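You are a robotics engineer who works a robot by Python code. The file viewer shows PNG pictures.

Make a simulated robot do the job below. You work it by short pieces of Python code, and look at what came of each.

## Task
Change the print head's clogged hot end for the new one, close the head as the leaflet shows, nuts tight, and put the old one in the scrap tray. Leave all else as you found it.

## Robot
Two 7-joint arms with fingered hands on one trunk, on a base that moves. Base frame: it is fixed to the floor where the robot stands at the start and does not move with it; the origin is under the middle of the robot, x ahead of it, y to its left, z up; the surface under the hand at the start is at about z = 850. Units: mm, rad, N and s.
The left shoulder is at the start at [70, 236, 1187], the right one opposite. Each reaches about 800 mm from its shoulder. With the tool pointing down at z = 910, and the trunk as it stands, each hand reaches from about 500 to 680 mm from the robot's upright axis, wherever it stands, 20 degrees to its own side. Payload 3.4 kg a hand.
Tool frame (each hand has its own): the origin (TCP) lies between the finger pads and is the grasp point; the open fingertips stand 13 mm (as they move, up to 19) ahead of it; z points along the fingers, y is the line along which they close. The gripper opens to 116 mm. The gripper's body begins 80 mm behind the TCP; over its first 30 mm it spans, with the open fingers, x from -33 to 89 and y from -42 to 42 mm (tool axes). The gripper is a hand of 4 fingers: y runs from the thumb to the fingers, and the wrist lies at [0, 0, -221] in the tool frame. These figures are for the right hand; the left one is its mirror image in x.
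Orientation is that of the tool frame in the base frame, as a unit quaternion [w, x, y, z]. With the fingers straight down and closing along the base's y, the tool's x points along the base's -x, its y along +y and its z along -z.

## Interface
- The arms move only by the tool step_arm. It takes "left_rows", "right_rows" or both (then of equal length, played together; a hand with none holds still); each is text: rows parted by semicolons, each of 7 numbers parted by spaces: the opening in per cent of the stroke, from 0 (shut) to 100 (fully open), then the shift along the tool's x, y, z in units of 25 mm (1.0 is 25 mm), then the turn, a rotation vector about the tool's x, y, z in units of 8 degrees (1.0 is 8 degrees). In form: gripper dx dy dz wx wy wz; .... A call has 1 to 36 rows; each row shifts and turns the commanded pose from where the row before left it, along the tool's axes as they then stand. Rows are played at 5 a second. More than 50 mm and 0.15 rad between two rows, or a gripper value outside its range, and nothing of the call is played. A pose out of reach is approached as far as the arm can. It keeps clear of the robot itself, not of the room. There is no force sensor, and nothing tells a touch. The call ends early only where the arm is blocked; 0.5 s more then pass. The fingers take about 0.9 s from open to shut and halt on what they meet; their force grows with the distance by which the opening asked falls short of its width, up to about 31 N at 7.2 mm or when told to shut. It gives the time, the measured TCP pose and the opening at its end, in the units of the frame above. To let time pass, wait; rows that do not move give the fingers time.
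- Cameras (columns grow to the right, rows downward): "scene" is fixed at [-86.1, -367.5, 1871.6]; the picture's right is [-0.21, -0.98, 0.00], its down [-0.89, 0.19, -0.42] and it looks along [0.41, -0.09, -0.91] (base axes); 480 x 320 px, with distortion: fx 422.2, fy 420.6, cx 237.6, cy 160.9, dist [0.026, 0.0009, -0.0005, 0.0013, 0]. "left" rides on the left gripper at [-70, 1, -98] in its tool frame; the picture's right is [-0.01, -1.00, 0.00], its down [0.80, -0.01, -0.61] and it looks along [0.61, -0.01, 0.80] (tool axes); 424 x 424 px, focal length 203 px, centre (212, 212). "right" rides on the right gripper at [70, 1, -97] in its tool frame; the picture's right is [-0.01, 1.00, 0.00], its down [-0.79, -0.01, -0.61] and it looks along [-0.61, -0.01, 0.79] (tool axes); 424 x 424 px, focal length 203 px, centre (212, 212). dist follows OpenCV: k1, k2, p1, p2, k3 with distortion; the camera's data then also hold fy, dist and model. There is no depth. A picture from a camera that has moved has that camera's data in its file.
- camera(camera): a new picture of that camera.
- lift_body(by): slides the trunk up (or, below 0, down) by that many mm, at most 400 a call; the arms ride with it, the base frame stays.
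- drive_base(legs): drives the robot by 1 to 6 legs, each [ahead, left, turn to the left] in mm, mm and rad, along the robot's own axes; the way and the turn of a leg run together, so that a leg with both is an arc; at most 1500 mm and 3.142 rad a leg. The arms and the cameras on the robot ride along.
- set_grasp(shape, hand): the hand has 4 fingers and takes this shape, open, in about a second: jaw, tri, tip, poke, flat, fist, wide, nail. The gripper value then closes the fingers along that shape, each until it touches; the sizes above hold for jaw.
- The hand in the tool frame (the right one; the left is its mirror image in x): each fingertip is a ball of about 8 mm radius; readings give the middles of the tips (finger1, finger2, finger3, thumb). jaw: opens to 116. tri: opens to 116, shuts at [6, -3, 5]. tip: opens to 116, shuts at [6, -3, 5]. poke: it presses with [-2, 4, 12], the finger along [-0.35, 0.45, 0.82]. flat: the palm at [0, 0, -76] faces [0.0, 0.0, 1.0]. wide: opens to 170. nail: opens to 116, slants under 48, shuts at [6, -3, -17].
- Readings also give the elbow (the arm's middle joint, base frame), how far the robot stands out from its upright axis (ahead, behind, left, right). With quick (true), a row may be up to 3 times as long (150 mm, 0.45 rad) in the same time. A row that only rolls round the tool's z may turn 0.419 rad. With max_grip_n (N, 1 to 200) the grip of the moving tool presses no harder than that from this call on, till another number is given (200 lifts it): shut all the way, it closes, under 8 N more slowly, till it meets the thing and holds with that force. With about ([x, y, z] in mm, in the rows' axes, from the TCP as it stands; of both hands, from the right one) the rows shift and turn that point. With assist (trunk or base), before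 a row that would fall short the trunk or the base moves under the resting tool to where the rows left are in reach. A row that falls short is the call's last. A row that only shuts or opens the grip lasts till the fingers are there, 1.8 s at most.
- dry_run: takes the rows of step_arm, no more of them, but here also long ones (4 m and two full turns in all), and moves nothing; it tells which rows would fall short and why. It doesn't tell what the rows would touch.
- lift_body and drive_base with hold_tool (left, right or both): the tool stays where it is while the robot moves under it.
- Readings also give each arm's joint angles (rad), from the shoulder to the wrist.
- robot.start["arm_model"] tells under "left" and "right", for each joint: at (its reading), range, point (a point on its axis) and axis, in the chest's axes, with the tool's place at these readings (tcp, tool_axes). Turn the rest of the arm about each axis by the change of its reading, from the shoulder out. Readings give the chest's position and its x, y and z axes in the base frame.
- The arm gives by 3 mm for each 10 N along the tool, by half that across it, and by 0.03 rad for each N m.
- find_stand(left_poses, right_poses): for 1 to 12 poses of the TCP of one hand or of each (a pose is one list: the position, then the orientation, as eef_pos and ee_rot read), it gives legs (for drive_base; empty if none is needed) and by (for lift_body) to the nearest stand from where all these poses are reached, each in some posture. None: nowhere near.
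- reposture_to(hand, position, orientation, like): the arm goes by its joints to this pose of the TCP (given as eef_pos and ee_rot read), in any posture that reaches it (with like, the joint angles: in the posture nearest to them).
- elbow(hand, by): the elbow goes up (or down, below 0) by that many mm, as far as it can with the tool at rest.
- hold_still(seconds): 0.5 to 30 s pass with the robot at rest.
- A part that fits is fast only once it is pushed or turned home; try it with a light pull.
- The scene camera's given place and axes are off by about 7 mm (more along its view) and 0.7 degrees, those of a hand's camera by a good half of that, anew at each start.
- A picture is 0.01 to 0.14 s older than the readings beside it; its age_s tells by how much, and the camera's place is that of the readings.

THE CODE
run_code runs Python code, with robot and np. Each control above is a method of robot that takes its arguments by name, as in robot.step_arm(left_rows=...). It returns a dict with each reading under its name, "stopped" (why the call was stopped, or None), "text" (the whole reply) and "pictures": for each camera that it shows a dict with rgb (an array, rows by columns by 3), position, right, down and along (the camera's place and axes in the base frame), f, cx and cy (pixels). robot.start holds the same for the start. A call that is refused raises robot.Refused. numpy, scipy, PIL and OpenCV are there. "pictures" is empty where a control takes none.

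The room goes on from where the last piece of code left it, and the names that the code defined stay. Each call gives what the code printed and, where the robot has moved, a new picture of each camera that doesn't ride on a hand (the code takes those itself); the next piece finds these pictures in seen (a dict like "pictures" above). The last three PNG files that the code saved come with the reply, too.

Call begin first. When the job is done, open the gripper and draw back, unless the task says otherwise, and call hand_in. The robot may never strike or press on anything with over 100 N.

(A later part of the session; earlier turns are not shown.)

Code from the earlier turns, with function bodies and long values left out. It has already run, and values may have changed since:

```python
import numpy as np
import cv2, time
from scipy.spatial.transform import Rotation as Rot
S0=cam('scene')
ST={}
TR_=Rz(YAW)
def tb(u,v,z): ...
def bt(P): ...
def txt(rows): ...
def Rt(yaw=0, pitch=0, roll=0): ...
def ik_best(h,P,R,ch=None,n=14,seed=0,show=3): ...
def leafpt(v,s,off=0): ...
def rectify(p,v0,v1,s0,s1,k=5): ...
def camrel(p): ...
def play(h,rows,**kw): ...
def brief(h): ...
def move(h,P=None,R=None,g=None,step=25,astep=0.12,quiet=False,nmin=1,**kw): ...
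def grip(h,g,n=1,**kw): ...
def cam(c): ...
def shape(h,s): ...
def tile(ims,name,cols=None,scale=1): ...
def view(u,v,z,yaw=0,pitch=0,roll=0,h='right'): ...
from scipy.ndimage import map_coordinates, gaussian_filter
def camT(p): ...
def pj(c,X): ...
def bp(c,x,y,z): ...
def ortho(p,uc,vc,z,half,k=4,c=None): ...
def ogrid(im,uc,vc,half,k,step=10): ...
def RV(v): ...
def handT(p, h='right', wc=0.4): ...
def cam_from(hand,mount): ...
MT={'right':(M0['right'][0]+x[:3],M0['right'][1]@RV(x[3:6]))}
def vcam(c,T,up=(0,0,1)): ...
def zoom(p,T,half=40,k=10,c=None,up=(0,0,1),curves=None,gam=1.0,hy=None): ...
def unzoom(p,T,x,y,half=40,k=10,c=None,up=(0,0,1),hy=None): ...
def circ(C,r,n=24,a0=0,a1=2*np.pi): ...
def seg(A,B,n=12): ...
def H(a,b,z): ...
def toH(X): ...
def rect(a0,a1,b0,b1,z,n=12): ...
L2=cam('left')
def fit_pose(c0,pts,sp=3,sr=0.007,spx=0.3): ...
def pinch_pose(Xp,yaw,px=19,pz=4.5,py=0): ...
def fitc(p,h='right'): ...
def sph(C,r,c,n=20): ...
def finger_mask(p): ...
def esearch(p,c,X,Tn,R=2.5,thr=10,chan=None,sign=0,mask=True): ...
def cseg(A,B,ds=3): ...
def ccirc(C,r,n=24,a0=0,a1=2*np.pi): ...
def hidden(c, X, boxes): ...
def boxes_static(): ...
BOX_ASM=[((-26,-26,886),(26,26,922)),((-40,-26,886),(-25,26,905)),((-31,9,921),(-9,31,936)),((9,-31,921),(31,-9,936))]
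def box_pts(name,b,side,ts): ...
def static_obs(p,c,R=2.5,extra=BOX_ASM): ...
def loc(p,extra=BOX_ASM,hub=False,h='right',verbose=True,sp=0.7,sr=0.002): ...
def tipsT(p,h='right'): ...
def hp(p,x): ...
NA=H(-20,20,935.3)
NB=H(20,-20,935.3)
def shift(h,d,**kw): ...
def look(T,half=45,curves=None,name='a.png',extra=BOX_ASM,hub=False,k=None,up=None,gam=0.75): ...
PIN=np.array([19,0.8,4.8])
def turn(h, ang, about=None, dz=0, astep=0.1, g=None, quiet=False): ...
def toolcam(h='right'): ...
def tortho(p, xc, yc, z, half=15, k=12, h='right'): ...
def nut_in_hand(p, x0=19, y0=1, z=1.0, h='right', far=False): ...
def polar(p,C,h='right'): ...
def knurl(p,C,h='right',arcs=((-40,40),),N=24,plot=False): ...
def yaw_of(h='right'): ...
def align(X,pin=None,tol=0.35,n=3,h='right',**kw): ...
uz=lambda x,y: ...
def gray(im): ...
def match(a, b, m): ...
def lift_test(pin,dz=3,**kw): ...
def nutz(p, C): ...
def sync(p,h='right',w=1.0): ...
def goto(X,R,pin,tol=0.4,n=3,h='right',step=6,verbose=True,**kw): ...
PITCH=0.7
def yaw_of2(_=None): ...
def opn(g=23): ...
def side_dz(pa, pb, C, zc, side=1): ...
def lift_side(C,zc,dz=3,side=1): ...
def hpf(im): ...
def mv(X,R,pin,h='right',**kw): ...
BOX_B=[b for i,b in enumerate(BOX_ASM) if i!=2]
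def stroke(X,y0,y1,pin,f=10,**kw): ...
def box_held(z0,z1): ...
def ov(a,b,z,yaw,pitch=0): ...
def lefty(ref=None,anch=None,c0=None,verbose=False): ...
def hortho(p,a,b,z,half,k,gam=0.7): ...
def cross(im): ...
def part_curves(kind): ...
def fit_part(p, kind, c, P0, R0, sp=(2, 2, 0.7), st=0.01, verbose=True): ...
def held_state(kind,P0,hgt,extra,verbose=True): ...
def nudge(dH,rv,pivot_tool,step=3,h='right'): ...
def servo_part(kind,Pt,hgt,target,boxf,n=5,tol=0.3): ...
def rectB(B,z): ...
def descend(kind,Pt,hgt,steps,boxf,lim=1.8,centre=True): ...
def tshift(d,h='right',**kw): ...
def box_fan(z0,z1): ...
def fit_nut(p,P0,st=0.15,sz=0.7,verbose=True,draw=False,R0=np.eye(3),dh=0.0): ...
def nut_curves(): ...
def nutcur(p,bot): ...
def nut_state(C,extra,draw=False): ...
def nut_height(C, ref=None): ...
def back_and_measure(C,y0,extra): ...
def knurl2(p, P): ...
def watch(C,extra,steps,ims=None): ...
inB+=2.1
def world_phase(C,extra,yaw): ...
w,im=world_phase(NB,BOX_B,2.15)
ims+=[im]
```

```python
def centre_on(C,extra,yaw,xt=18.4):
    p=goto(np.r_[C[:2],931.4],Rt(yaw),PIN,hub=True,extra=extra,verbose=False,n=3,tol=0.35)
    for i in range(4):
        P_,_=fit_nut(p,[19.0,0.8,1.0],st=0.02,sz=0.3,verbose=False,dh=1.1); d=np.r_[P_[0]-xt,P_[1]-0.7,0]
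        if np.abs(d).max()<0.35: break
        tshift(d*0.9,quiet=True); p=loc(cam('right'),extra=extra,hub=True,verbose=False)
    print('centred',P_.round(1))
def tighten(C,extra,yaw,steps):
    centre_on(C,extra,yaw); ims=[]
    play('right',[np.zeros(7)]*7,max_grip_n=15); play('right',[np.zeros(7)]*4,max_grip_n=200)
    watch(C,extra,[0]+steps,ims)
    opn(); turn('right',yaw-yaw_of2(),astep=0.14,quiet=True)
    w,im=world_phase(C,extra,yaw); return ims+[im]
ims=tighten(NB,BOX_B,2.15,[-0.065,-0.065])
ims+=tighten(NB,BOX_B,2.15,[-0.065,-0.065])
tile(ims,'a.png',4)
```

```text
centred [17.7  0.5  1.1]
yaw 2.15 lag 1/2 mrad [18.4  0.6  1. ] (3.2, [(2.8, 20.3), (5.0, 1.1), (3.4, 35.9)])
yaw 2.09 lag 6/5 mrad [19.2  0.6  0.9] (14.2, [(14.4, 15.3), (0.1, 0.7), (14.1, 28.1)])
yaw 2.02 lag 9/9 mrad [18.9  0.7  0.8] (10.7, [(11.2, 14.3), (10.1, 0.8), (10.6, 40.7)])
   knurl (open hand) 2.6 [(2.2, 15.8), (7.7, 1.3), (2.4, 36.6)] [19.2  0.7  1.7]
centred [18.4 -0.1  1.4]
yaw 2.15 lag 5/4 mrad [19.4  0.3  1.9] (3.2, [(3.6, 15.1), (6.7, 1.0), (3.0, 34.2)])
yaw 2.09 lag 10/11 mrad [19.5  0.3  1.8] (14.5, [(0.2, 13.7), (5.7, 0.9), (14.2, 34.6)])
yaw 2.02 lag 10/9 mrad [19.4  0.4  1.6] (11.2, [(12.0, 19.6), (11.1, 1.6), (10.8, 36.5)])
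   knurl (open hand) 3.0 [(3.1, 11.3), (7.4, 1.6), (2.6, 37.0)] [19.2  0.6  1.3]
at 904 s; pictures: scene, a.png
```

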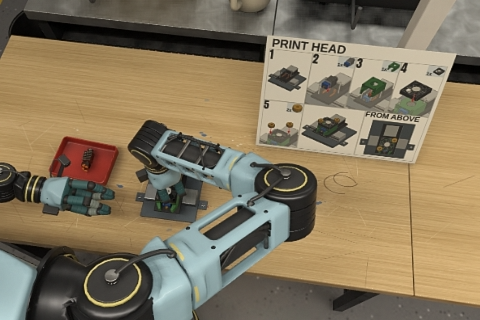

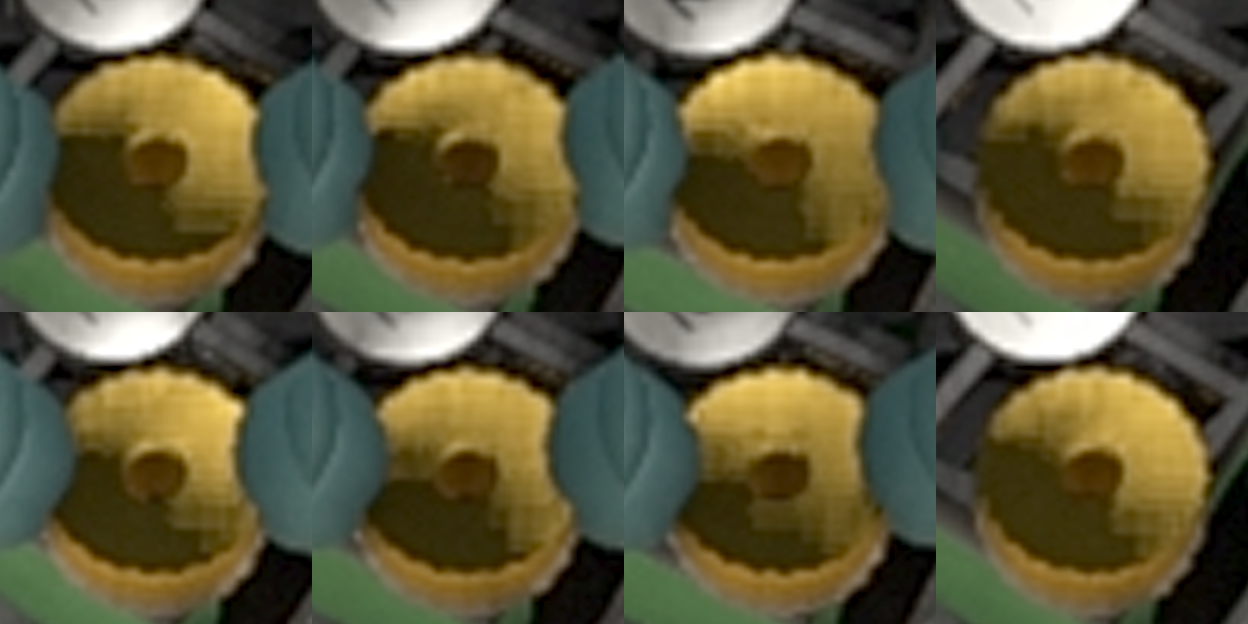

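```python
shift('right',[0,0,28],step=8); p=loc(cam('right'),extra=BOX_B,hub=True); sync(p)
turn('right',0-yaw_of2(),astep=0.14)
mv([322.2,-389.5,960],Rt(0),PIN,g=26,step=20)
mv([322.2,-389.5,880],Rt(0),PIN,step=15)
def nut_on_table():
    p=fitc(cam('right')); z=handT(p)[0][2]-863.2; b=nut_in_hand(p,19,0.5,z); P_,_=fit_nut(p,b,st=0.003,sz=0.3,draw=True,dh=1.1); return p,P_
NUT=np.array([18.8,0.8,0.9])
p,P_=nut_on_table(); ims=[p['draw']]
tshift(P_-NUT-[0,0,3],step=4); p,P_=nut_on_table(); ims+=[p['draw']]
tshift(P_-NUT,step=1.5); p,P_=nut_on_table(); ims+=[p['draw']]; print(handT(p)[0])
tile(ims,'a.png')
```

```text
r cmd [ 392.24 -171.79  964.3 ] meas-cmd [-0.9 -1.   0.1] rot(mrad) [ 3.  3. -3.] open 27.4 q [ 1.18  0.9  -1.7   2.    1.16 -1.29 -2.54] 
loc n 159 inl 135 hand [ 391.23 -172.54  963.72] -cmd [-1.01 -0.75 -0.58] rot [ 2.   0.9 -2.5]
r cmd [ 419.92 -189.71  963.66] meas-cmd [0.4 0.6 0.7] rot(mrad) [-2. -1.  3.] open 27.4 q [ 1.03  0.89 -1.48  1.89  1.14 -1.37 -0.54] 
r cmd [ 341.2 -390.3  964.8] meas-cmd [-0.6  0.8 -2.5] rot(mrad) [-0. -0.  6.] open 30.8 q [ 0.89  1.56 -1.46  2.05  1.27 -1.07 -1.  ] 
r cmd [ 341.2 -390.3  884.8] meas-cmd [-0.7 -0.1  0.2] rot(mrad) [ 0. -0.  6.] open 30.8 q [ 0.77  1.4  -1.53  1.85  1.17 -0.91 -0.97] 
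nut top [18.04  1.54 22.05] tilt deg [-0. -0.] bottom [18.03  1.54 34.75] inl 57 / 84
r cmd [ 341.96 -389.56  866.65] meas-cmd [ 0.3  1.8 -0.2] rot(mrad) [ 0. -0.  6.] open 30.8 q [ 0.8   1.34 -1.6   1.79  1.15 -0.86 -0.96] 
nut top [20.53 -0.72  3.72] tilt deg [ 0. -0.] bottom [20.53 -0.72 16.42] inl 56 / 84
r cmd [ 340.24 -391.08  863.84] meas-cmd [-0.5  0.9  0.7] rot(mrad) [ 0. -0.  6.] open 30.8 q [ 0.79  1.34 -1.6   1.78  1.15 -0.85 -0.97] 
nut top [18.53  1.62  1.28] tilt deg [-0. -0.] bottom [18.52  1.62 13.98] inl 54 / 84
[ 340.12 -390.96  864.11]
at 917 s; pictures: scene, a.png
```

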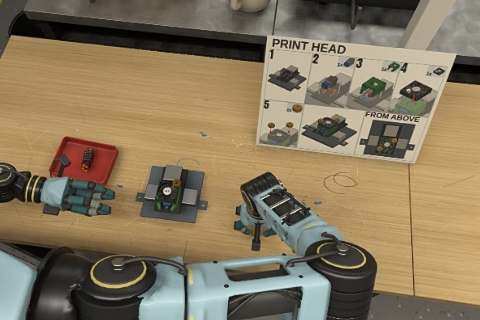

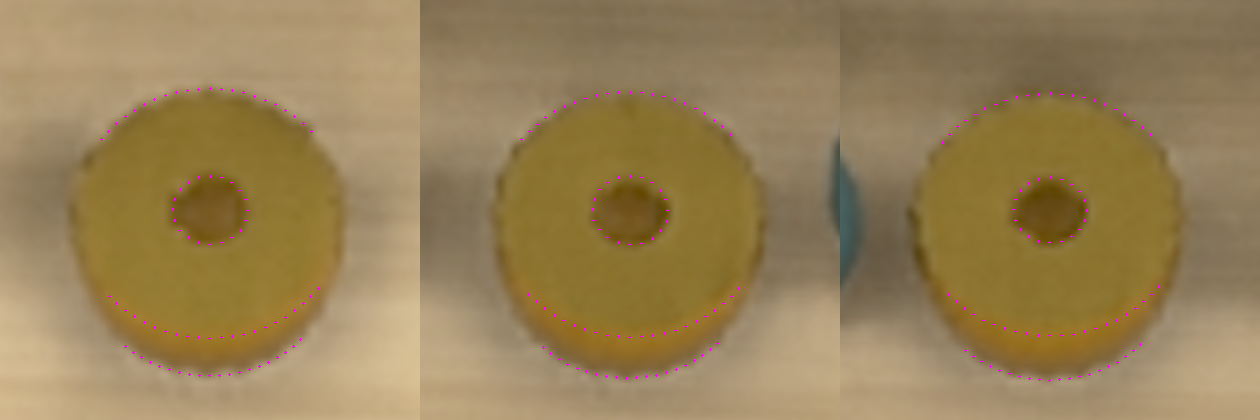

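```python
play('right',[np.zeros(7)]*8,max_grip_n=7); brief('right')
shift('right',[0,0,16],step=4)
p=cam('right'); P_,_=fit_nut(p,[18.6,0.8,0.8],draw=True,dh=1.1); ims=[p['draw']]
mv([330,-370,962],Rt(0),PIN,step=15)
mv(np.r_[NA[:2],962],Rt(0),PIN,step=15)
p=loc(cam('right'),extra=BOX_B); sync(p); P_,_=fit_nut(p,P_,dh=1.1)
turn('right',2.45,astep=0.12)
p=loc(cam('right'),extra=BOX_B); P_,R_=fit_nut(p,P_,dh=1.1,draw=True); ims+=[p['draw']]
NBOT=P_+[0,0,12.7]+0.6*12.7*np.r_[R_[:2,2],0]; print(NBOT)
p=goto(np.r_[NA[:2],938],Rt(2.45),NBOT,extra=BOX_B,hub=True)
p=goto(np.r_[NA[:2],931],Rt(2.45),NBOT,extra=BOX_B,hub=True,n=4,tol=0.3,step=3)
P_,_=fit_nut(p,P_,dh=1.1); pl=lefty()
tile(ims+[zoom(pl,np.r_[NA[:2],932],15,16,gam=0.6,curves=nutcur(p,NBOT)+[seg(H(-20,20,922.6),H(-20,20,928.7),6)])],'a.png')
```

```text
r cmd [ 340.24 -391.08  863.84] meas-cmd [-0.5  0.9  0.3] rot(mrad) [ 0. -0.  6.] open 10.8 q [ 0.79  1.34 -1.6   1.78  1.15 -0.85 -0.97] 
r cmd [ 340.24 -391.08  879.84] meas-cmd [-1.3  0.5  0.3] rot(mrad) [ 0. -2.  6.] open 10.8 q [ 0.81  1.38 -1.59  1.83  1.16 -0.89 -0.96] 
nut top [18.31  1.18  1.61] tilt deg [0.3 1.8] bottom [18.72  1.11 14.3 ] inl 67 / 84
r cmd [ 349.  -370.8  966.8] meas-cmd [-2.1  0.7 -0.1] rot(mrad) [ 0. -0.  6.] open 10.8 q [ 0.91  1.51 -1.47  2.07  1.24 -1.1  -0.94] 
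r cmd [ 381.96 -147.97  966.8 ] meas-cmd [0.5 1.8 1.2] rot(mrad) [-2. -0.  6.] open 10.8 q [ 1.01  0.83 -1.5   2.02  1.08 -1.43 -0.36] 
loc n 75 inl 59 hand [ 381.43 -146.27  968.31] -cmd [-0.53  1.7   1.51] rot [-1.7  0.1  5.5]
nut top [18.63  1.06  1.25] tilt deg [0.7 1.6] bottom [19.    0.9  13.94] inl 67 / 84
r cmd [ 348.24 -132.92  968.29] meas-cmd [ 0.7 -0.3 -0.7] rot(mrad) [ 0.  4. -6.] open 10.8 q [ 1.25  0.81 -1.81  2.12  1.12 -1.3  -2.62] 
loc n 106 inl 99 hand [ 349.28 -133.6   966.9 ] -cmd [ 1.04 -0.68 -1.39] rot [-1.2  0.3 -3.2]
nut top [18.27  0.9   1.69] tilt deg [-0.  3.] bottom [18.94  0.9  14.37] inl 65 / 84
[18.67  0.9  14.39]
goto err [-0.32 -0.23  0.37] [-1.  0.  0.]
goto err [ 0.76  0.23 -0.37] [-1. -0.  0.]
nut top [18.38  0.84  1.46] tilt deg [0.1 3.8] bottom [19.22  0.83 14.13] inl 80 / 84
at 934 s; pictures: scene, a.png
```

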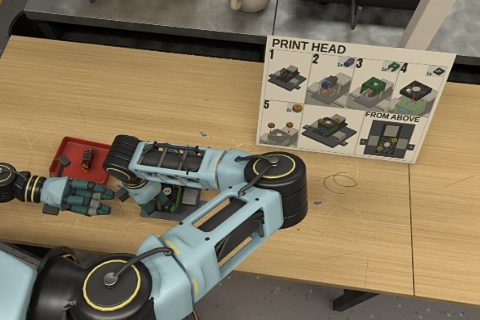

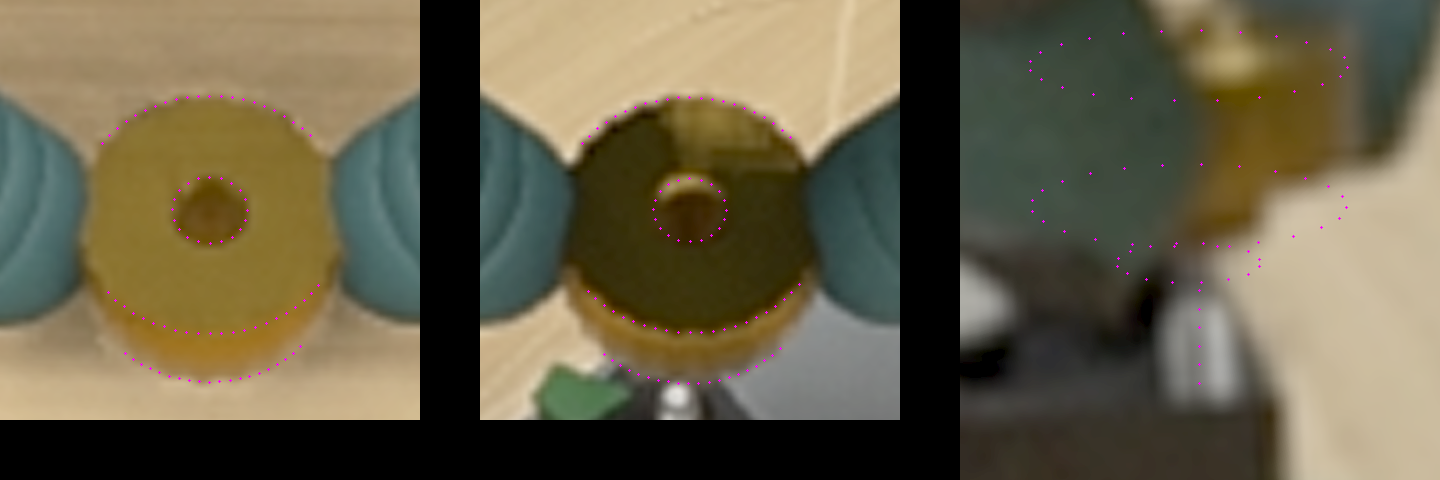

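```python
NBOT=np.array([19.0,0.85,13.5])
def nut_state(C,extra,draw=False):
    p=loc(cam('right'),extra=extra,hub=True,verbose=False); P_,R_=fit_nut(p,[18.8,0.8,0.8],verbose=False,draw=draw,dh=1.1)
    print('bottom-stud',(hp(p,NBOT)-np.r_[C[:2],0]).round(1),'hand-cmd',(p['hand'][0]-bt(p['cmd'][0])).round(1),'in hand',P_.round(1),'tilt',np.degrees(R_[:2,2]).round(1)); return p
ims=[]
for d in ([-0.7,0,-1.5],[0,0,-2],[0,0,-1.5],[0,0,-1.5],[0,0,-1.0]):
    shift('right',d,step=0.8,quiet=True); p=nut_state(NA,BOX_B); ims.append(zoom(lefty(),np.r_[NA[:2],931],13,13,gam=0.6,curves=[circ(NA+[0,0,2.9],9.8)]))
tile(ims,'a.png')
```

```text
bottom-stud [ -0.   -0.6 930.4] hand-cmd [ 0.4 -0.4 -0. ] in hand [18.5  0.9  1.1] tilt [ 4.  -0.3]
bottom-stud [ -0.   -0.5 928.1] hand-cmd [ 0.4 -0.3 -0.3] in hand [18.5  0.9  1.1] tilt [4. 0.]
bottom-stud [  0.1  -0.5 926.4] hand-cmd [ 0.5 -0.3 -0.6] in hand [18.4  0.9  1.3] tilt [ 3.6 -0.2]
bottom-stud [  0.1  -0.2 924.7] hand-cmd [ 0.5 -0.  -0.7] in hand [18.1  1.1  0.8] tilt [ 4.8 -0.5]
bottom-stud [  0.1  -0.3 924.6] hand-cmd [ 0.5 -0.1  0.2] in hand [18.   1.   0.8] tilt [ 4.7 -0.5]
at 937 s; pictures: scene, a.png
```

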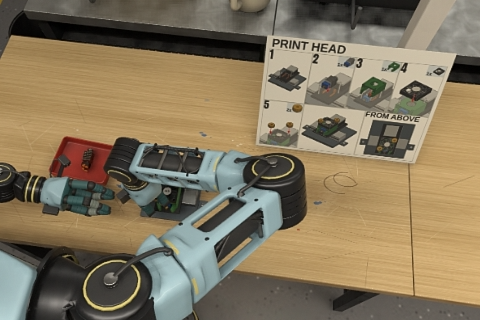

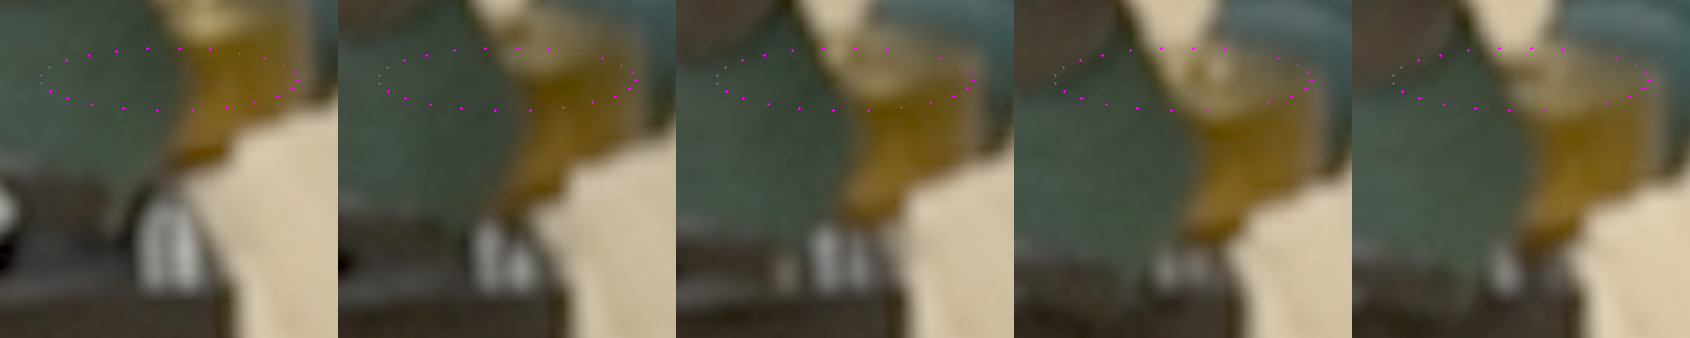

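```python
shift('right',[0,0,-0.6],step=0.6,quiet=True)
turn('right',-2.4,about=NBOT,dz=-0.3,astep=0.09); p=nut_state(NA,BOX_B,draw=True)
pa=lefty()
shift('right',[0,0,3.5],step=1.2); p2=nut_state(NA,BOX_B,draw=True); pb=lefty()
tile([zoom(q,np.r_[NA[:2],931],15,14,gam=0.6,curves=[circ(NA+[0,0,2.8],9.8)]) for q in (pa,pb)]+[cross(hortho(q,-20,20,938,15,14)) for q in (p,p2)],'a.png')
```

```text
r cmd [ 381.57 -147.24  936.99] meas-cmd [-0.6 -0.3  0.2] rot(mrad) [-2.  2. -6.] open 11.1 q [ 0.92  0.8  -1.49  1.94  1.01 -1.38 -0.43] 
bottom-stud [ -1.2   0.  923.3] hand-cmd [-0.8  0.1 -0.3] in hand [17.9  0.6 -0.2] tilt [0.1 0.4]
r cmd [ 381.57 -147.24  940.49] meas-cmd [ 0.9  0.4 -2.4] rot(mrad) [-2. -0. -6.] open 10.9 q [ 0.93  0.81 -1.49  1.96  1.01 -1.38 -0.43] 
bottom-stud [ -1.3  -0.2 925.2] hand-cmd [-0.9 -0.1 -1.8] in hand [17.8  0.9  1.2] tilt [1.2 0.2]
at 944 s; pictures: scene, a.png
```

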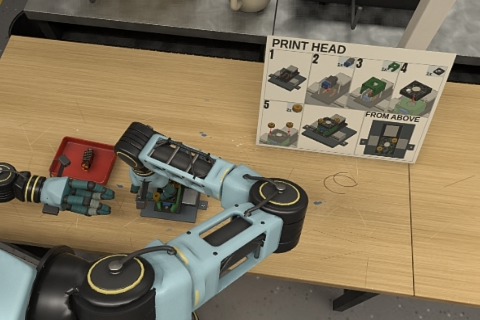

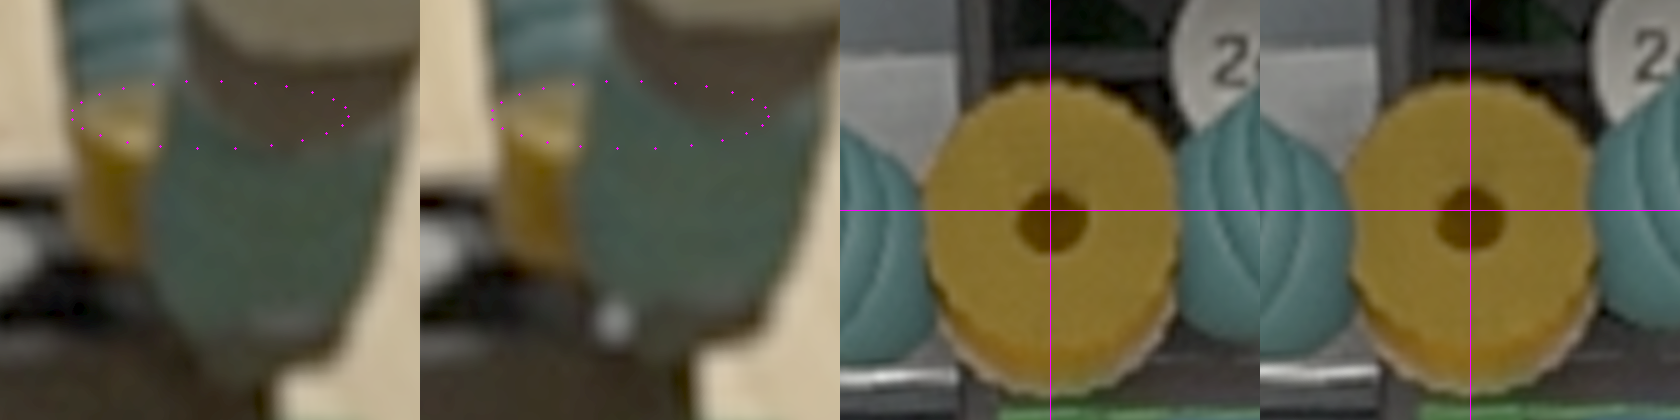

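```python
shift('right',[0,0,-2.5],step=1.2,quiet=True); opn(); inA=2.4; shots=[]
def lift_measure(C):
    shift('right',[0,0,22],step=8,quiet=True); h_,dx,sc,pl=nut_height(C); print('   height over seat %.2f (dx %.1f, match %.2f)'%(h_,dx,sc))
    shots.append(zoom(pl,np.r_[C[:2],930],15,12,gam=0.6,curves=[circ(C,9.8)])); shift('right',[0,0,-21],step=8,quiet=True); return h_
for k in range(8):
    up=max(0,2.9-inA/2/np.pi*PITCH)
    stroke(np.r_[NA[:2],931.3+up],2.45,0.05,PIN,f=10,hub=True); inA+=2.4; opn()
    if k in (0,3,7):
        turn('right',2.45-yaw_of2(),astep=0.14,quiet=True); print('turns',inA/2/np.pi,'expected',2.93-inA/2/np.pi*PITCH); lift_measure(NA)
shots.append(zoom(L2,np.r_[NA[:2],930],15,12,gam=0.6,curves=[circ(NA,9.8)]))
tile(shots,'a.png')
```

```text
goto err [ 0.13 -0.19 -0.32] [ 1. -1.  1.]
turns 0.7639437268410976 expected 2.395239391211232
   height over seat 2.15 (dx -0.4, match 0.98)
goto err [ 0.02  0.13 -0.29] [ 2.  1. -1.]
goto err [-0.17  0.05 -0.13] [ 1. -0.  1.]
goto err [-0.63  1.1   0.67] [ 1. -1. -2.]
turns 1.909859317102744 expected 1.5930984780280795
   height over seat 1.35 (dx -0.2, match 0.98)
goto err [-0.42  0.34 -0.54] [-1. -2.  4.]
goto err [-0.63  0.4  -0.14] [-4.  1.  0.]
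goto err [-0.01 -0.35 -0.74] [-1.  2. -1.]
goto err [-0.26  0.37  0.23] [-2. -3.  7.]
turns 3.437746770784939 expected 0.5235772604505429
   height over seat 0.20 (dx -0.3, match 0.98)
at 1065 s; pictures: scene, a.png
```

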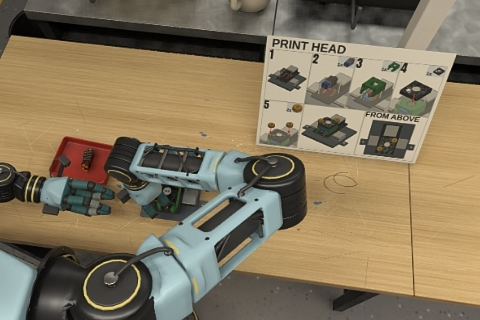

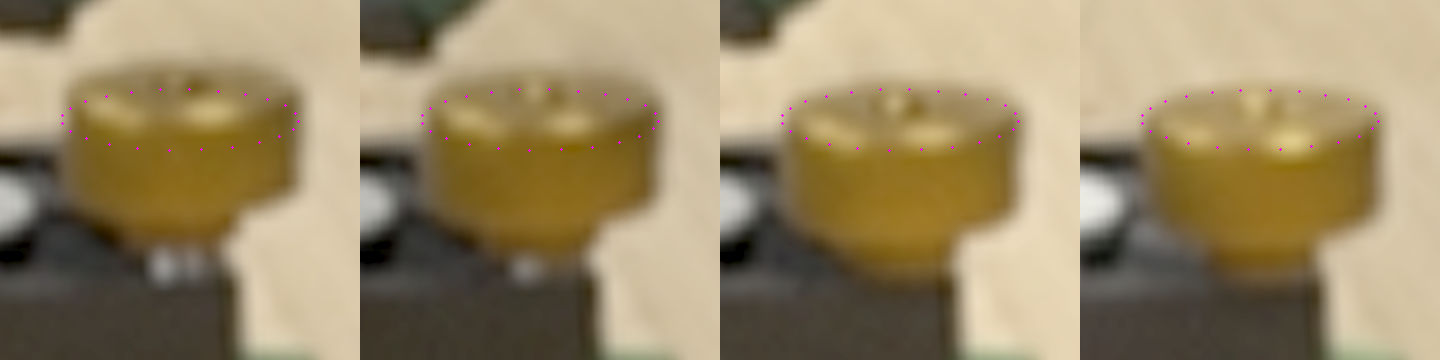

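```python
def run_to_stall(C,extra,y0,y1,f=20):
    if abs(yaw_of2()-y0)>0.03: turn('right',y0-yaw_of2(),astep=0.14,quiet=True)
    centre_on(C,extra,y0); play('right',[np.zeros(7)]*7,max_grip_n=f); last=None; P_=np.array([18.8,0.7,1.0]); jumps=0; log=[]; ims=[]; n=0
    while True:
        p=cam('right'); P_,_=fit_nut(p,[P_[0],P_[1],1.0],st=0.02,sz=0.3,verbose=False,dh=1.1); ph=knurl2(p,P_)[0]
        lag=Rot.from_matrix(p['tcp'][1]@p['cmd'][1].T).as_rotvec()[2]*1000
        d=0 if last is None else (ph-last+7.5)%15-7.5; last=ph; log.append('%.2f:%+.1f(x%.1f,l%.0f)'%(yaw_of2(),d,P_[0],lag))
        ims.append(zoom(p,[19,0.8,1],13,9,c=MT['right'],up=(-1,0,0),gam=0.7))
        jumps=jumps+1 if abs(d)>4.5 else 0
        if jumps>=2 or abs(P_[0]-18.8)>1.9 or yaw_of2()-0.13<y1: break
        turn('right',-0.13,astep=0.065,quiet=True); n+=1
    opn(); print(' '.join(log)); return jumps>=2,n*0.13,ims
for k in range(2):
    st,a,ims=run_to_stall(NA,BOX_ASM,2.45,0.05); inA+=a; print('stalled',st,'turns',inA/2/np.pi)
    if st or a<2.2: break
tile(ims[-14:],'a.png',7)
```

```text
centred [17.9 -0.1  1.1]
2.45:+0.0(x19.9,l4) 2.32:-3.6(x19.9,l2) 2.19:-0.1(x19.7,l7) 2.06:+3.4(x19.4,l3) 1.93:-5.1(x19.5,l4) 1.80:+0.1(x19.3,l7) 1.67:+0.7(x19.4,l3) 1.54:-0.2(x19.1,l-1) 1.41:+0.1(x19.1,l4) 1.28:+0.4(x19.1,l6) 1.15:-0.2(x19.1,l4) 1.02:-2.0(x19.3,l5) 0.89:+1.8(x19.2,l4) 0.76:-0.3(x18.8,l4) 0.63:-0.8(x19.1,l2) 0.50:+1.5(x19.3,l5) 0.37:-1.0(x19.2,l5) 0.24:+2.0(x18.8,l9) 0.11:-0.9(x18.9,l7)
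stalled False turns 3.8101693376199743
centred [18.6  0.9  1.3]
2.45:+0.0(x18.5,l3) 2.32:+0.1(x18.5,l-1) 2.19:+0.8(x18.7,l-0) 2.06:-1.0(x18.6,l4) 1.93:+1.0(x19.0,l-2) 1.80:-1.0(x18.7,l3) 1.67:-1.2(x18.8,l0) 1.54:+2.4(x18.7,l0) 1.41:-1.1(x19.0,l0) 1.28:-3.1(x18.8,l2) 1.15:+3.1(x18.6,l1) 1.02:-1.0(x18.8,l3) 0.89:-0.4(x18.9,l-2) 0.76:-0.3(x18.9,l2) 0.63:-0.3(x19.0,l2) 0.50:+0.0(x19.0,l5) 0.37:-0.7(x19.0,l3) 0.24:+0.5(x19.2,l3) 0.11:-1.4(x19.1,l9)
stalled False turns 4.182591904455009
at 1111 s; pictures: scene, a.png
```

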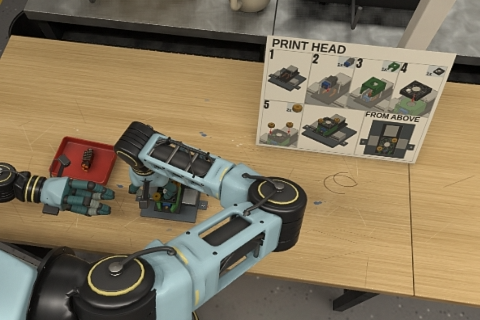

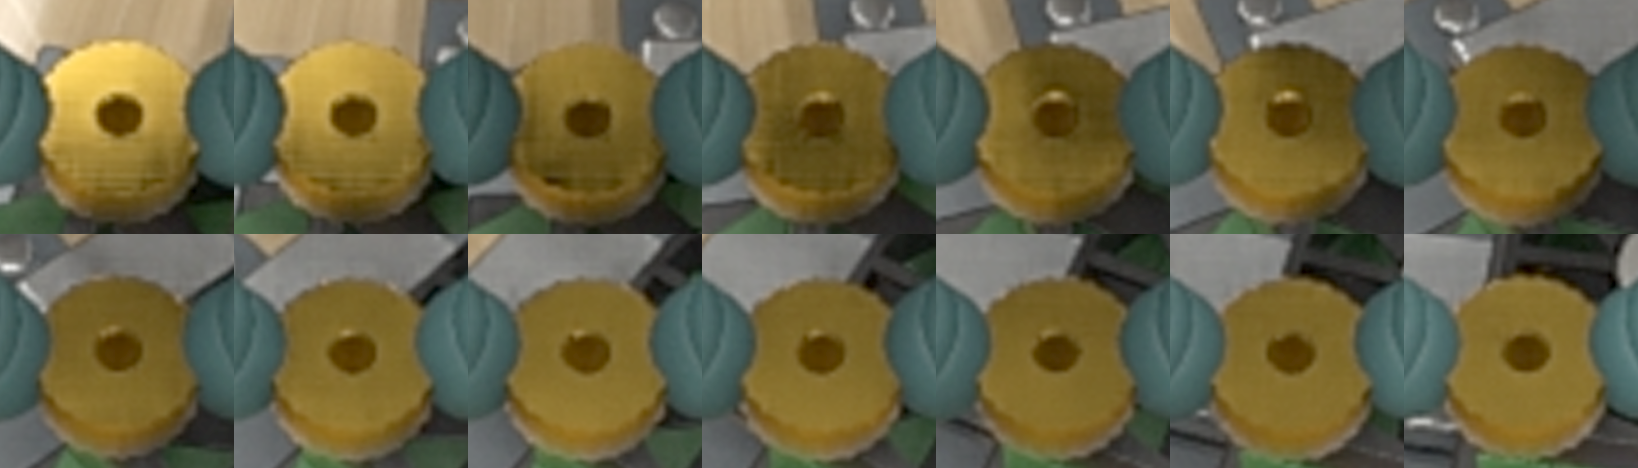

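```python
st,a,ims=run_to_stall(NA,BOX_ASM,2.45,0.05); inA+=a; print('stalled',st,'turns',inA/2/np.pi)
tile(ims[-14:],'a.png',7)
```

```text
centred [18.9  0.3  1.3]
2.45:+0.0(x17.0,l-0) 2.32:-5.9(x17.3,l4) 2.19:-1.9(x17.5,l1) 2.06:+0.0(x17.6,l2) 1.93:-0.2(x17.4,l1) 1.80:+0.1(x17.6,l4) 1.67:-0.3(x18.0,l5) 1.54:-2.9(x17.8,l6) 1.41:+1.5(x17.6,l3) 1.28:-4.2(x17.6,l2) 1.15:+3.4(x17.9,l-0) 1.02:-2.9(x18.2,l5) 0.89:-0.9(x18.0,l4) 0.76:-0.2(x18.0,l4) 0.63:-0.3(x17.8,l4) 0.50:-1.8(x17.8,l3) 0.37:-0.3(x18.1,l3) 0.24:-7.3(x19.0,l1) 0.11:+1.4(x19.1,l3)
stalled False turns 4.555014471290044
at 1137 s; pictures: scene, a.png
```

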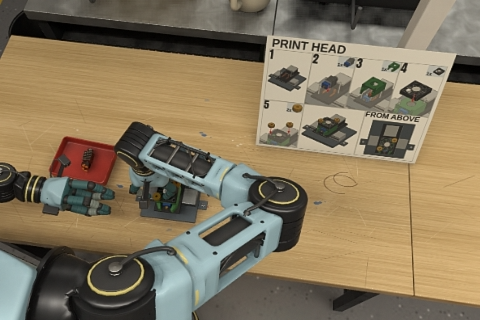

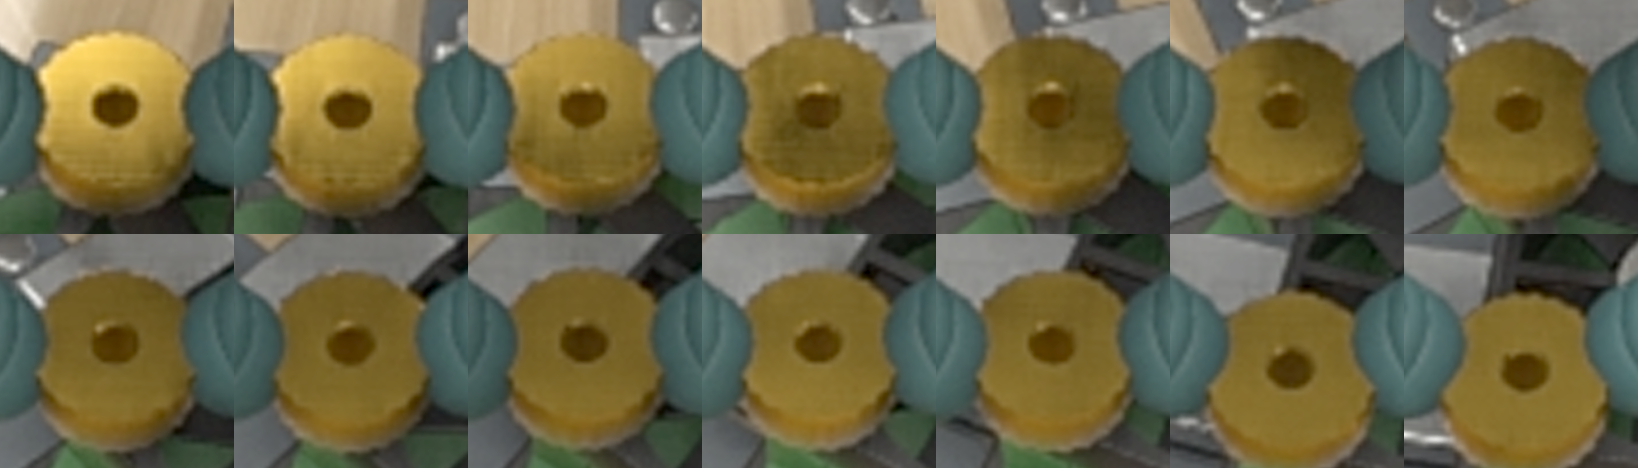

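```python
turn('right',2.3-yaw_of2(),astep=0.14,quiet=True)
w,im=world_phase(NA,BOX_ASM,2.3); ims=[im]
ims+=tighten(NA,BOX_ASM,2.3,[-0.065,-0.065])
ims+=tighten(NA,BOX_ASM,2.3,[-0.045,-0.045])
shots=[]; lift_measure(NA)
tile(ims+shots,'a.png',5)
```

```text
knurl (open hand) 13.0 [(12.6, 5.4), (13.7, 1.4), (12.8, 17.2)] [18.5  0.8  2. ]
centred [18.   1.5  1.1]
yaw 2.30 lag -2/-3 mrad [19.9  0.8  0.5] (12.3, [(12.3, 8.5), (13.4, 2.7), (12.1, 20.0)])
yaw 2.24 lag 2/2 mrad [20.   0.5  0.6] (9.0, [(10.2, 7.0), (10.0, 2.1), (8.0, 11.3)])
yaw 2.17 lag 3/4 mrad [20.   0.5  0.6] (7.4, [(7.3, 5.0), (7.8, 4.2), (7.0, 2.4)])
   knurl (open hand) 13.1 [(13.4, 9.2), (13.5, 3.1), (13.2, 18.0)] [18.1  1.4  2.3]
centred [18.2  0.9  1.3]
yaw 2.30 lag -1/0 mrad [19.7  1.   1.5] (12.8, [(12.7, 6.0), (13.4, 3.2), (12.7, 21.1)])
yaw 2.26 lag 3/2 mrad [19.6  1.   1.4] (10.2, [(9.8, 9.0), (9.8, 2.6), (10.4, 16.9)])
yaw 2.21 lag 4/2 mrad [19.5  1.   1.5] (8.9, [(9.0, 6.6), (10.6, 1.8), (8.5, 8.3)])
   knurl (open hand) 12.8 [(13.7, 7.3), (13.7, 3.8), (11.9, 15.7)] [17.7  0.8  2.2]
   height over seat -0.33 (dx -0.1, match 0.99)
at 1163 s; pictures: scene, a.png
```

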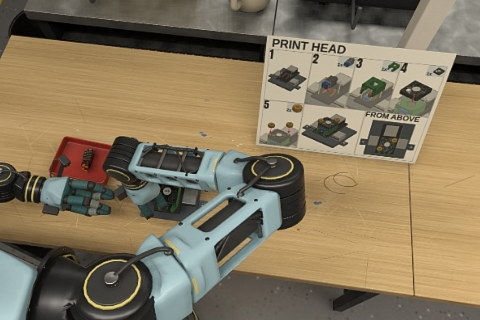

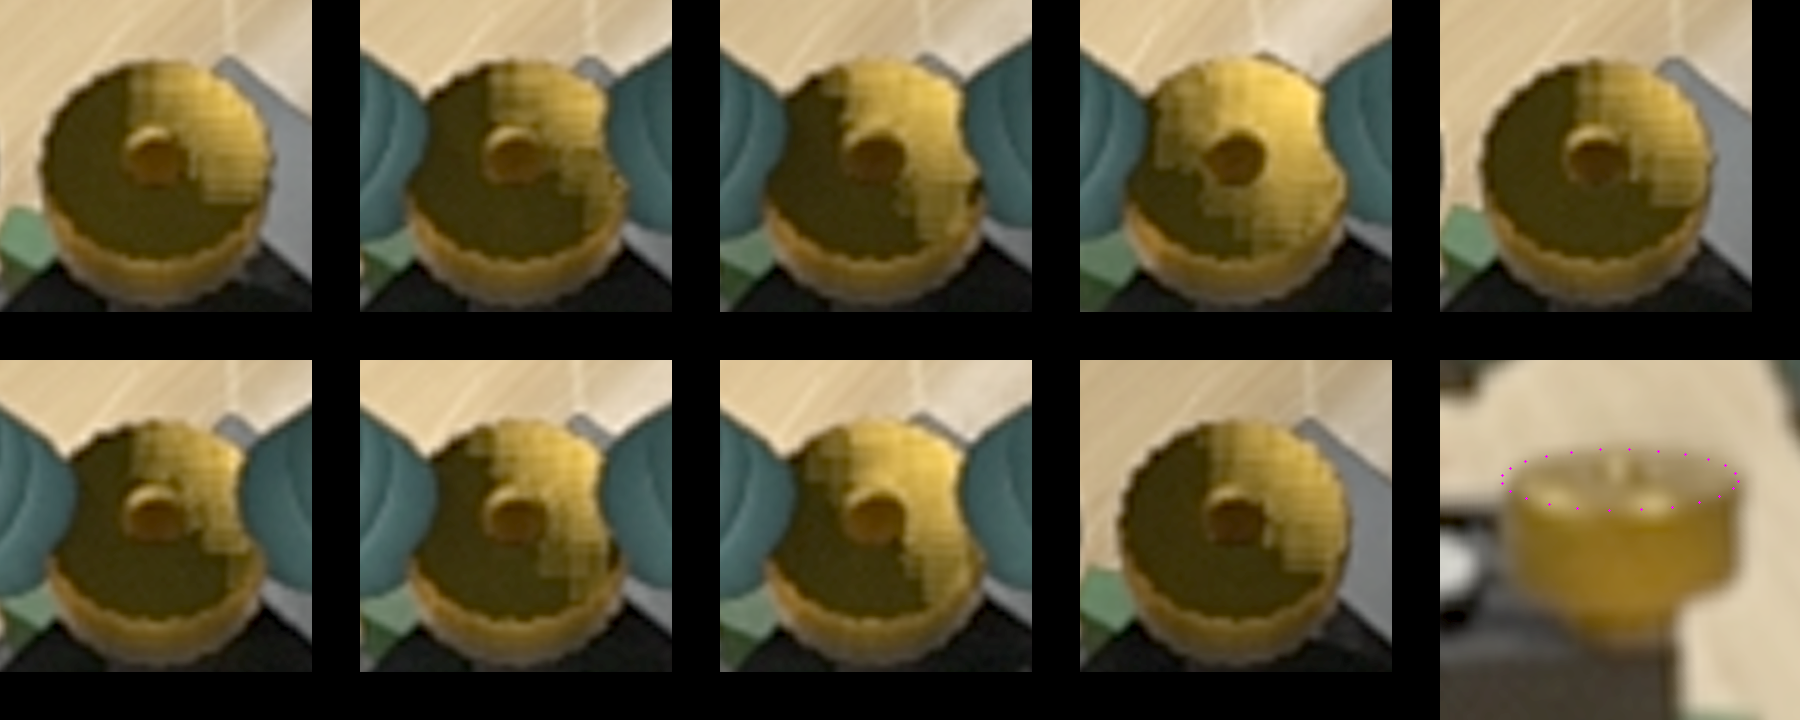

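```python
shift('right',[0,0,28],step=8); p=loc(cam('right'),hub=True); sync(p)
turn('right',-2.7-yaw_of2(),astep=0.14)
mv(np.r_[NB[:2],955],Rt(-2.7),PIN,step=12)
goto(np.r_[NB[:2],943],Rt(-2.7),PIN,hub=True)
w,im=world_phase(NB,BOX_ASM,-2.7); ims=[im]
ims+=tighten(NB,BOX_ASM,-2.7,[-0.065,-0.065])
shift('right',[0,0,30],step=8)
shots=[]
for C in (NA,NB):
    h_,dx,sc,pl=nut_height(C); print(h_,dx,sc)
tile(ims,'a.png',5)
tile([zoom(q,H(-5,0,912),42,8,gam=0.6) for q in (pl,L2)],'b.png')
```

```text
r cmd [ 350.9  -132.46  965.3 ] meas-cmd [-0.6  0.3  0.2] rot(mrad) [-3. -3. -3.] open 25.7 q [ 1.23  0.81 -1.79  2.11  1.11 -1.31 -2.47] 
loc n 139 inl 108 hand [ 350.39 -132.44  965.34] -cmd [-0.51  0.03  0.04] rot [-0.5 -3.6 -2.7]
r cmd [ 344.89 -154.57  965.33] meas-cmd [ 1.2 -1.9  1. ] rot(mrad) [ 2. 11.  6.] open 25.7 q [ 0.63  0.87 -1.16  2.15  0.91 -1.58  2.29] 
r cmd [ 384.46 -195.53  959.8 ] meas-cmd [-1.7 -0.3 -1. ] rot(mrad) [3. 8. 8.] open 25.7 q [ 0.65  0.92 -1.11  2.02  0.97 -1.51  2.12] 
goto err [-0.25  0.61  0.26] [ 1. -2. -3.]
   knurl (open hand) 10.1 [(10.4, 10.3), (11.0, 5.0), (9.5, 20.0)] [18.2 -0.1  2.4]
centred [18.7  0.4  1.3]
yaw -2.70 lag -0/-1 mrad [19.7  1.5  1.9] (10.6, [(11.5, 13.6), (11.4, 2.4), (9.9, 17.0)])
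yaw -2.77 lag 5/6 mrad [18.2  1.5  1.6] (5.6, [(7.6, 13.8), (7.9, 2.7), (4.0, 19.3)])
yaw -2.83 lag -0/-3 mrad [18.1  1.6  1.3] (4.1, [(3.6, 11.1), (4.5, 3.2), (8.0, 1.7)])
   knurl (open hand) 9.9 [(11.8, 9.0), (11.7, 2.7), (8.4, 13.5)] [18.1  0.3  2.1]
r cmd [ 384.46 -195.53  966.3 ] meas-cmd [-1.9 -1.2  0.9] rot(mrad) [ 6. -4. -1.] open 27.1 q [ 0.66  0.94 -1.11  2.05  0.98 -1.51  2.14] 
-0.3622706895022048 -0.44628244638442993 0.9869474
-0.21708401361691582 -0.26244698762893676 0.9895157
at 1186 s; pictures: scene, a.png, b.png
```

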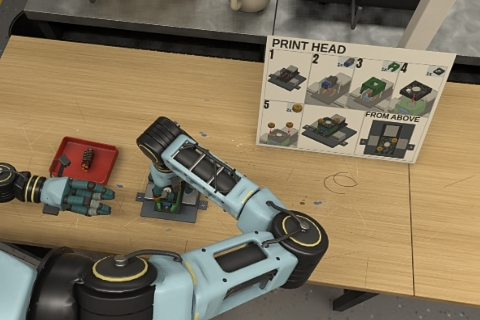

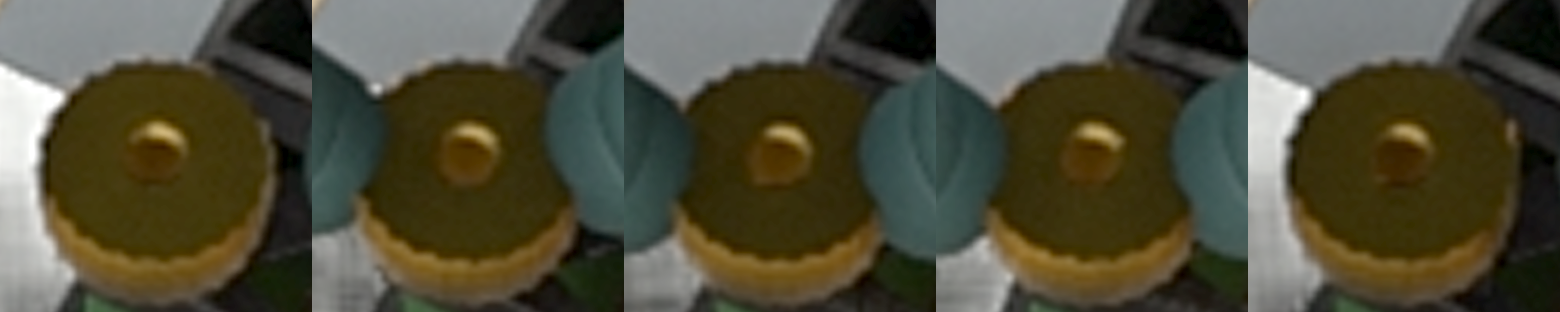

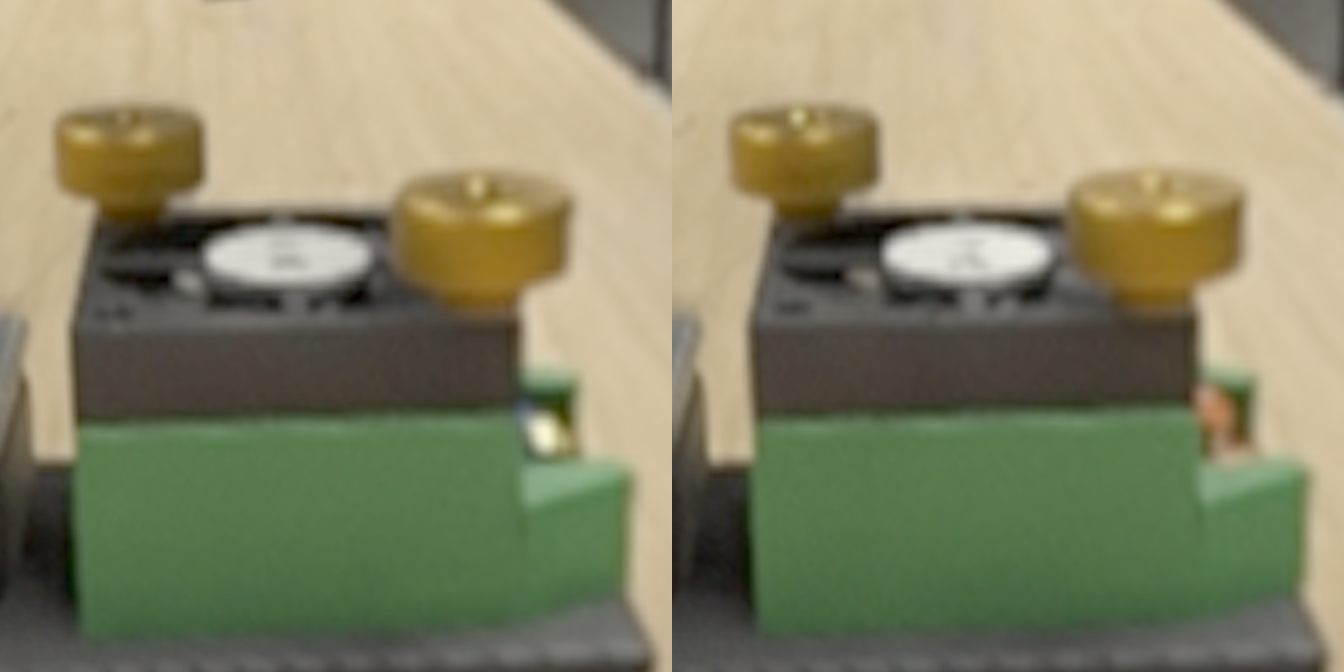

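```python
move('left',tb(310,60,1040)); move('left',tb(300,230,1130))
shift('right',[0,0,20],step=10)
move('right',tb(400,-168,990),Rt(0),g=100); G1=loc(cam('right'),hub=True)
move('right',tb(360,-168,980),Rt(0,0.5)); G2=loc(cam('right'),hub=True)
move('right',tb(330,-20,1010),Rt(0.5,0.45)); G3=fitc(cam('right'))
tile([hortho(G1,0,0,922.6,50,5),zoom(G2,H(-10,0,905),45,5.55,gam=0.7),zoom(G3,[450,75,865],95,2.63,gam=0.9)],'a.png')
move('right',tb(300,-400,1120),Rt(0))
move('left',tb(330,200,1200),Rt(0),g=100)
Sf=cam('scene'); tile([S0,Sf],'b.png',2,1.8)
print(ST['left_opening'],ST['right_opening'])
```

```text
l cmd [ 310.   60. 1040.] meas-cmd [4.5 2.7 0.6] rot(mrad) [1. 2. 2.] open 7.4 q [ 0.34  1.16 -1.11  2.04 -0.65  0.63 -1.88] 
l cmd [ 300.  230. 1130.] meas-cmd [ 2.7 -1.7  3. ] rot(mrad) [-1.  4.  1.] open 7.4 q [ 0.26  1.77 -0.96  2.06 -0.11  1.07 -2.22] 
r cmd [ 384.46 -195.53  986.3 ] meas-cmd [-0.3 -1.1  0.5] rot(mrad) [ 6. -4. -1.] open 27.1 q [ 0.68  0.95 -1.08  2.09  1.02 -1.56  2.15] 
r cmd [ 400. -168.  990.] meas-cmd [-1.9  0.7  1.9] rot(mrad) [2. 0. 5.] open 115.6 q [ 0.98  0.89 -1.38  2.02  1.12 -1.48 -0.46] 
loc n 175 inl 131 hand [ 398.46 -168.68  991.6 ] -cmd [-1.54 -0.68  1.6 ] rot [ 1.9 -0.1  3.5]
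r cmd [ 360. -168.  980.] meas-cmd [-1.4  0.1  1.3] rot(mrad) [1. 0. 6.] open 115.6 q [ 0.8   1.07 -1.59  2.42  0.28 -1.36 -0.05] 
loc n 131 inl 101 hand [ 358.89 -169.38  981.92] -cmd [-1.11 -1.38  1.92] rot [0.8 0.6 4.2]
r cmd [ 330.  -20. 1010.] meas-cmd [-1.1  0.4  1.5] rot(mrad) [ 0. -4.  2.] open 115.6 q [ 0.91  0.43 -1.64  2.25  0.43 -1.77 -0.33] 
r cmd [ 300. -400. 1120.] meas-cmd [ 21.2 279.1 -80.1] rot(mrad) [ -81. -319.  366.] open 115.6 q [ 0.91  0.85 -1.48  2.51  0.65 -1.7  -0.36] 
l cmd [ 330.  200. 1200.] meas-cmd [ 1.6 -1.   1. ] rot(mrad) [ 0. -2. -3.] open 116.0 q [-0.19  2.54  0.39  2.39 -0.79  0.96 -0.72] 
116.0 115.6
at 1205 s; pictures: scene, a.png, b.png
```

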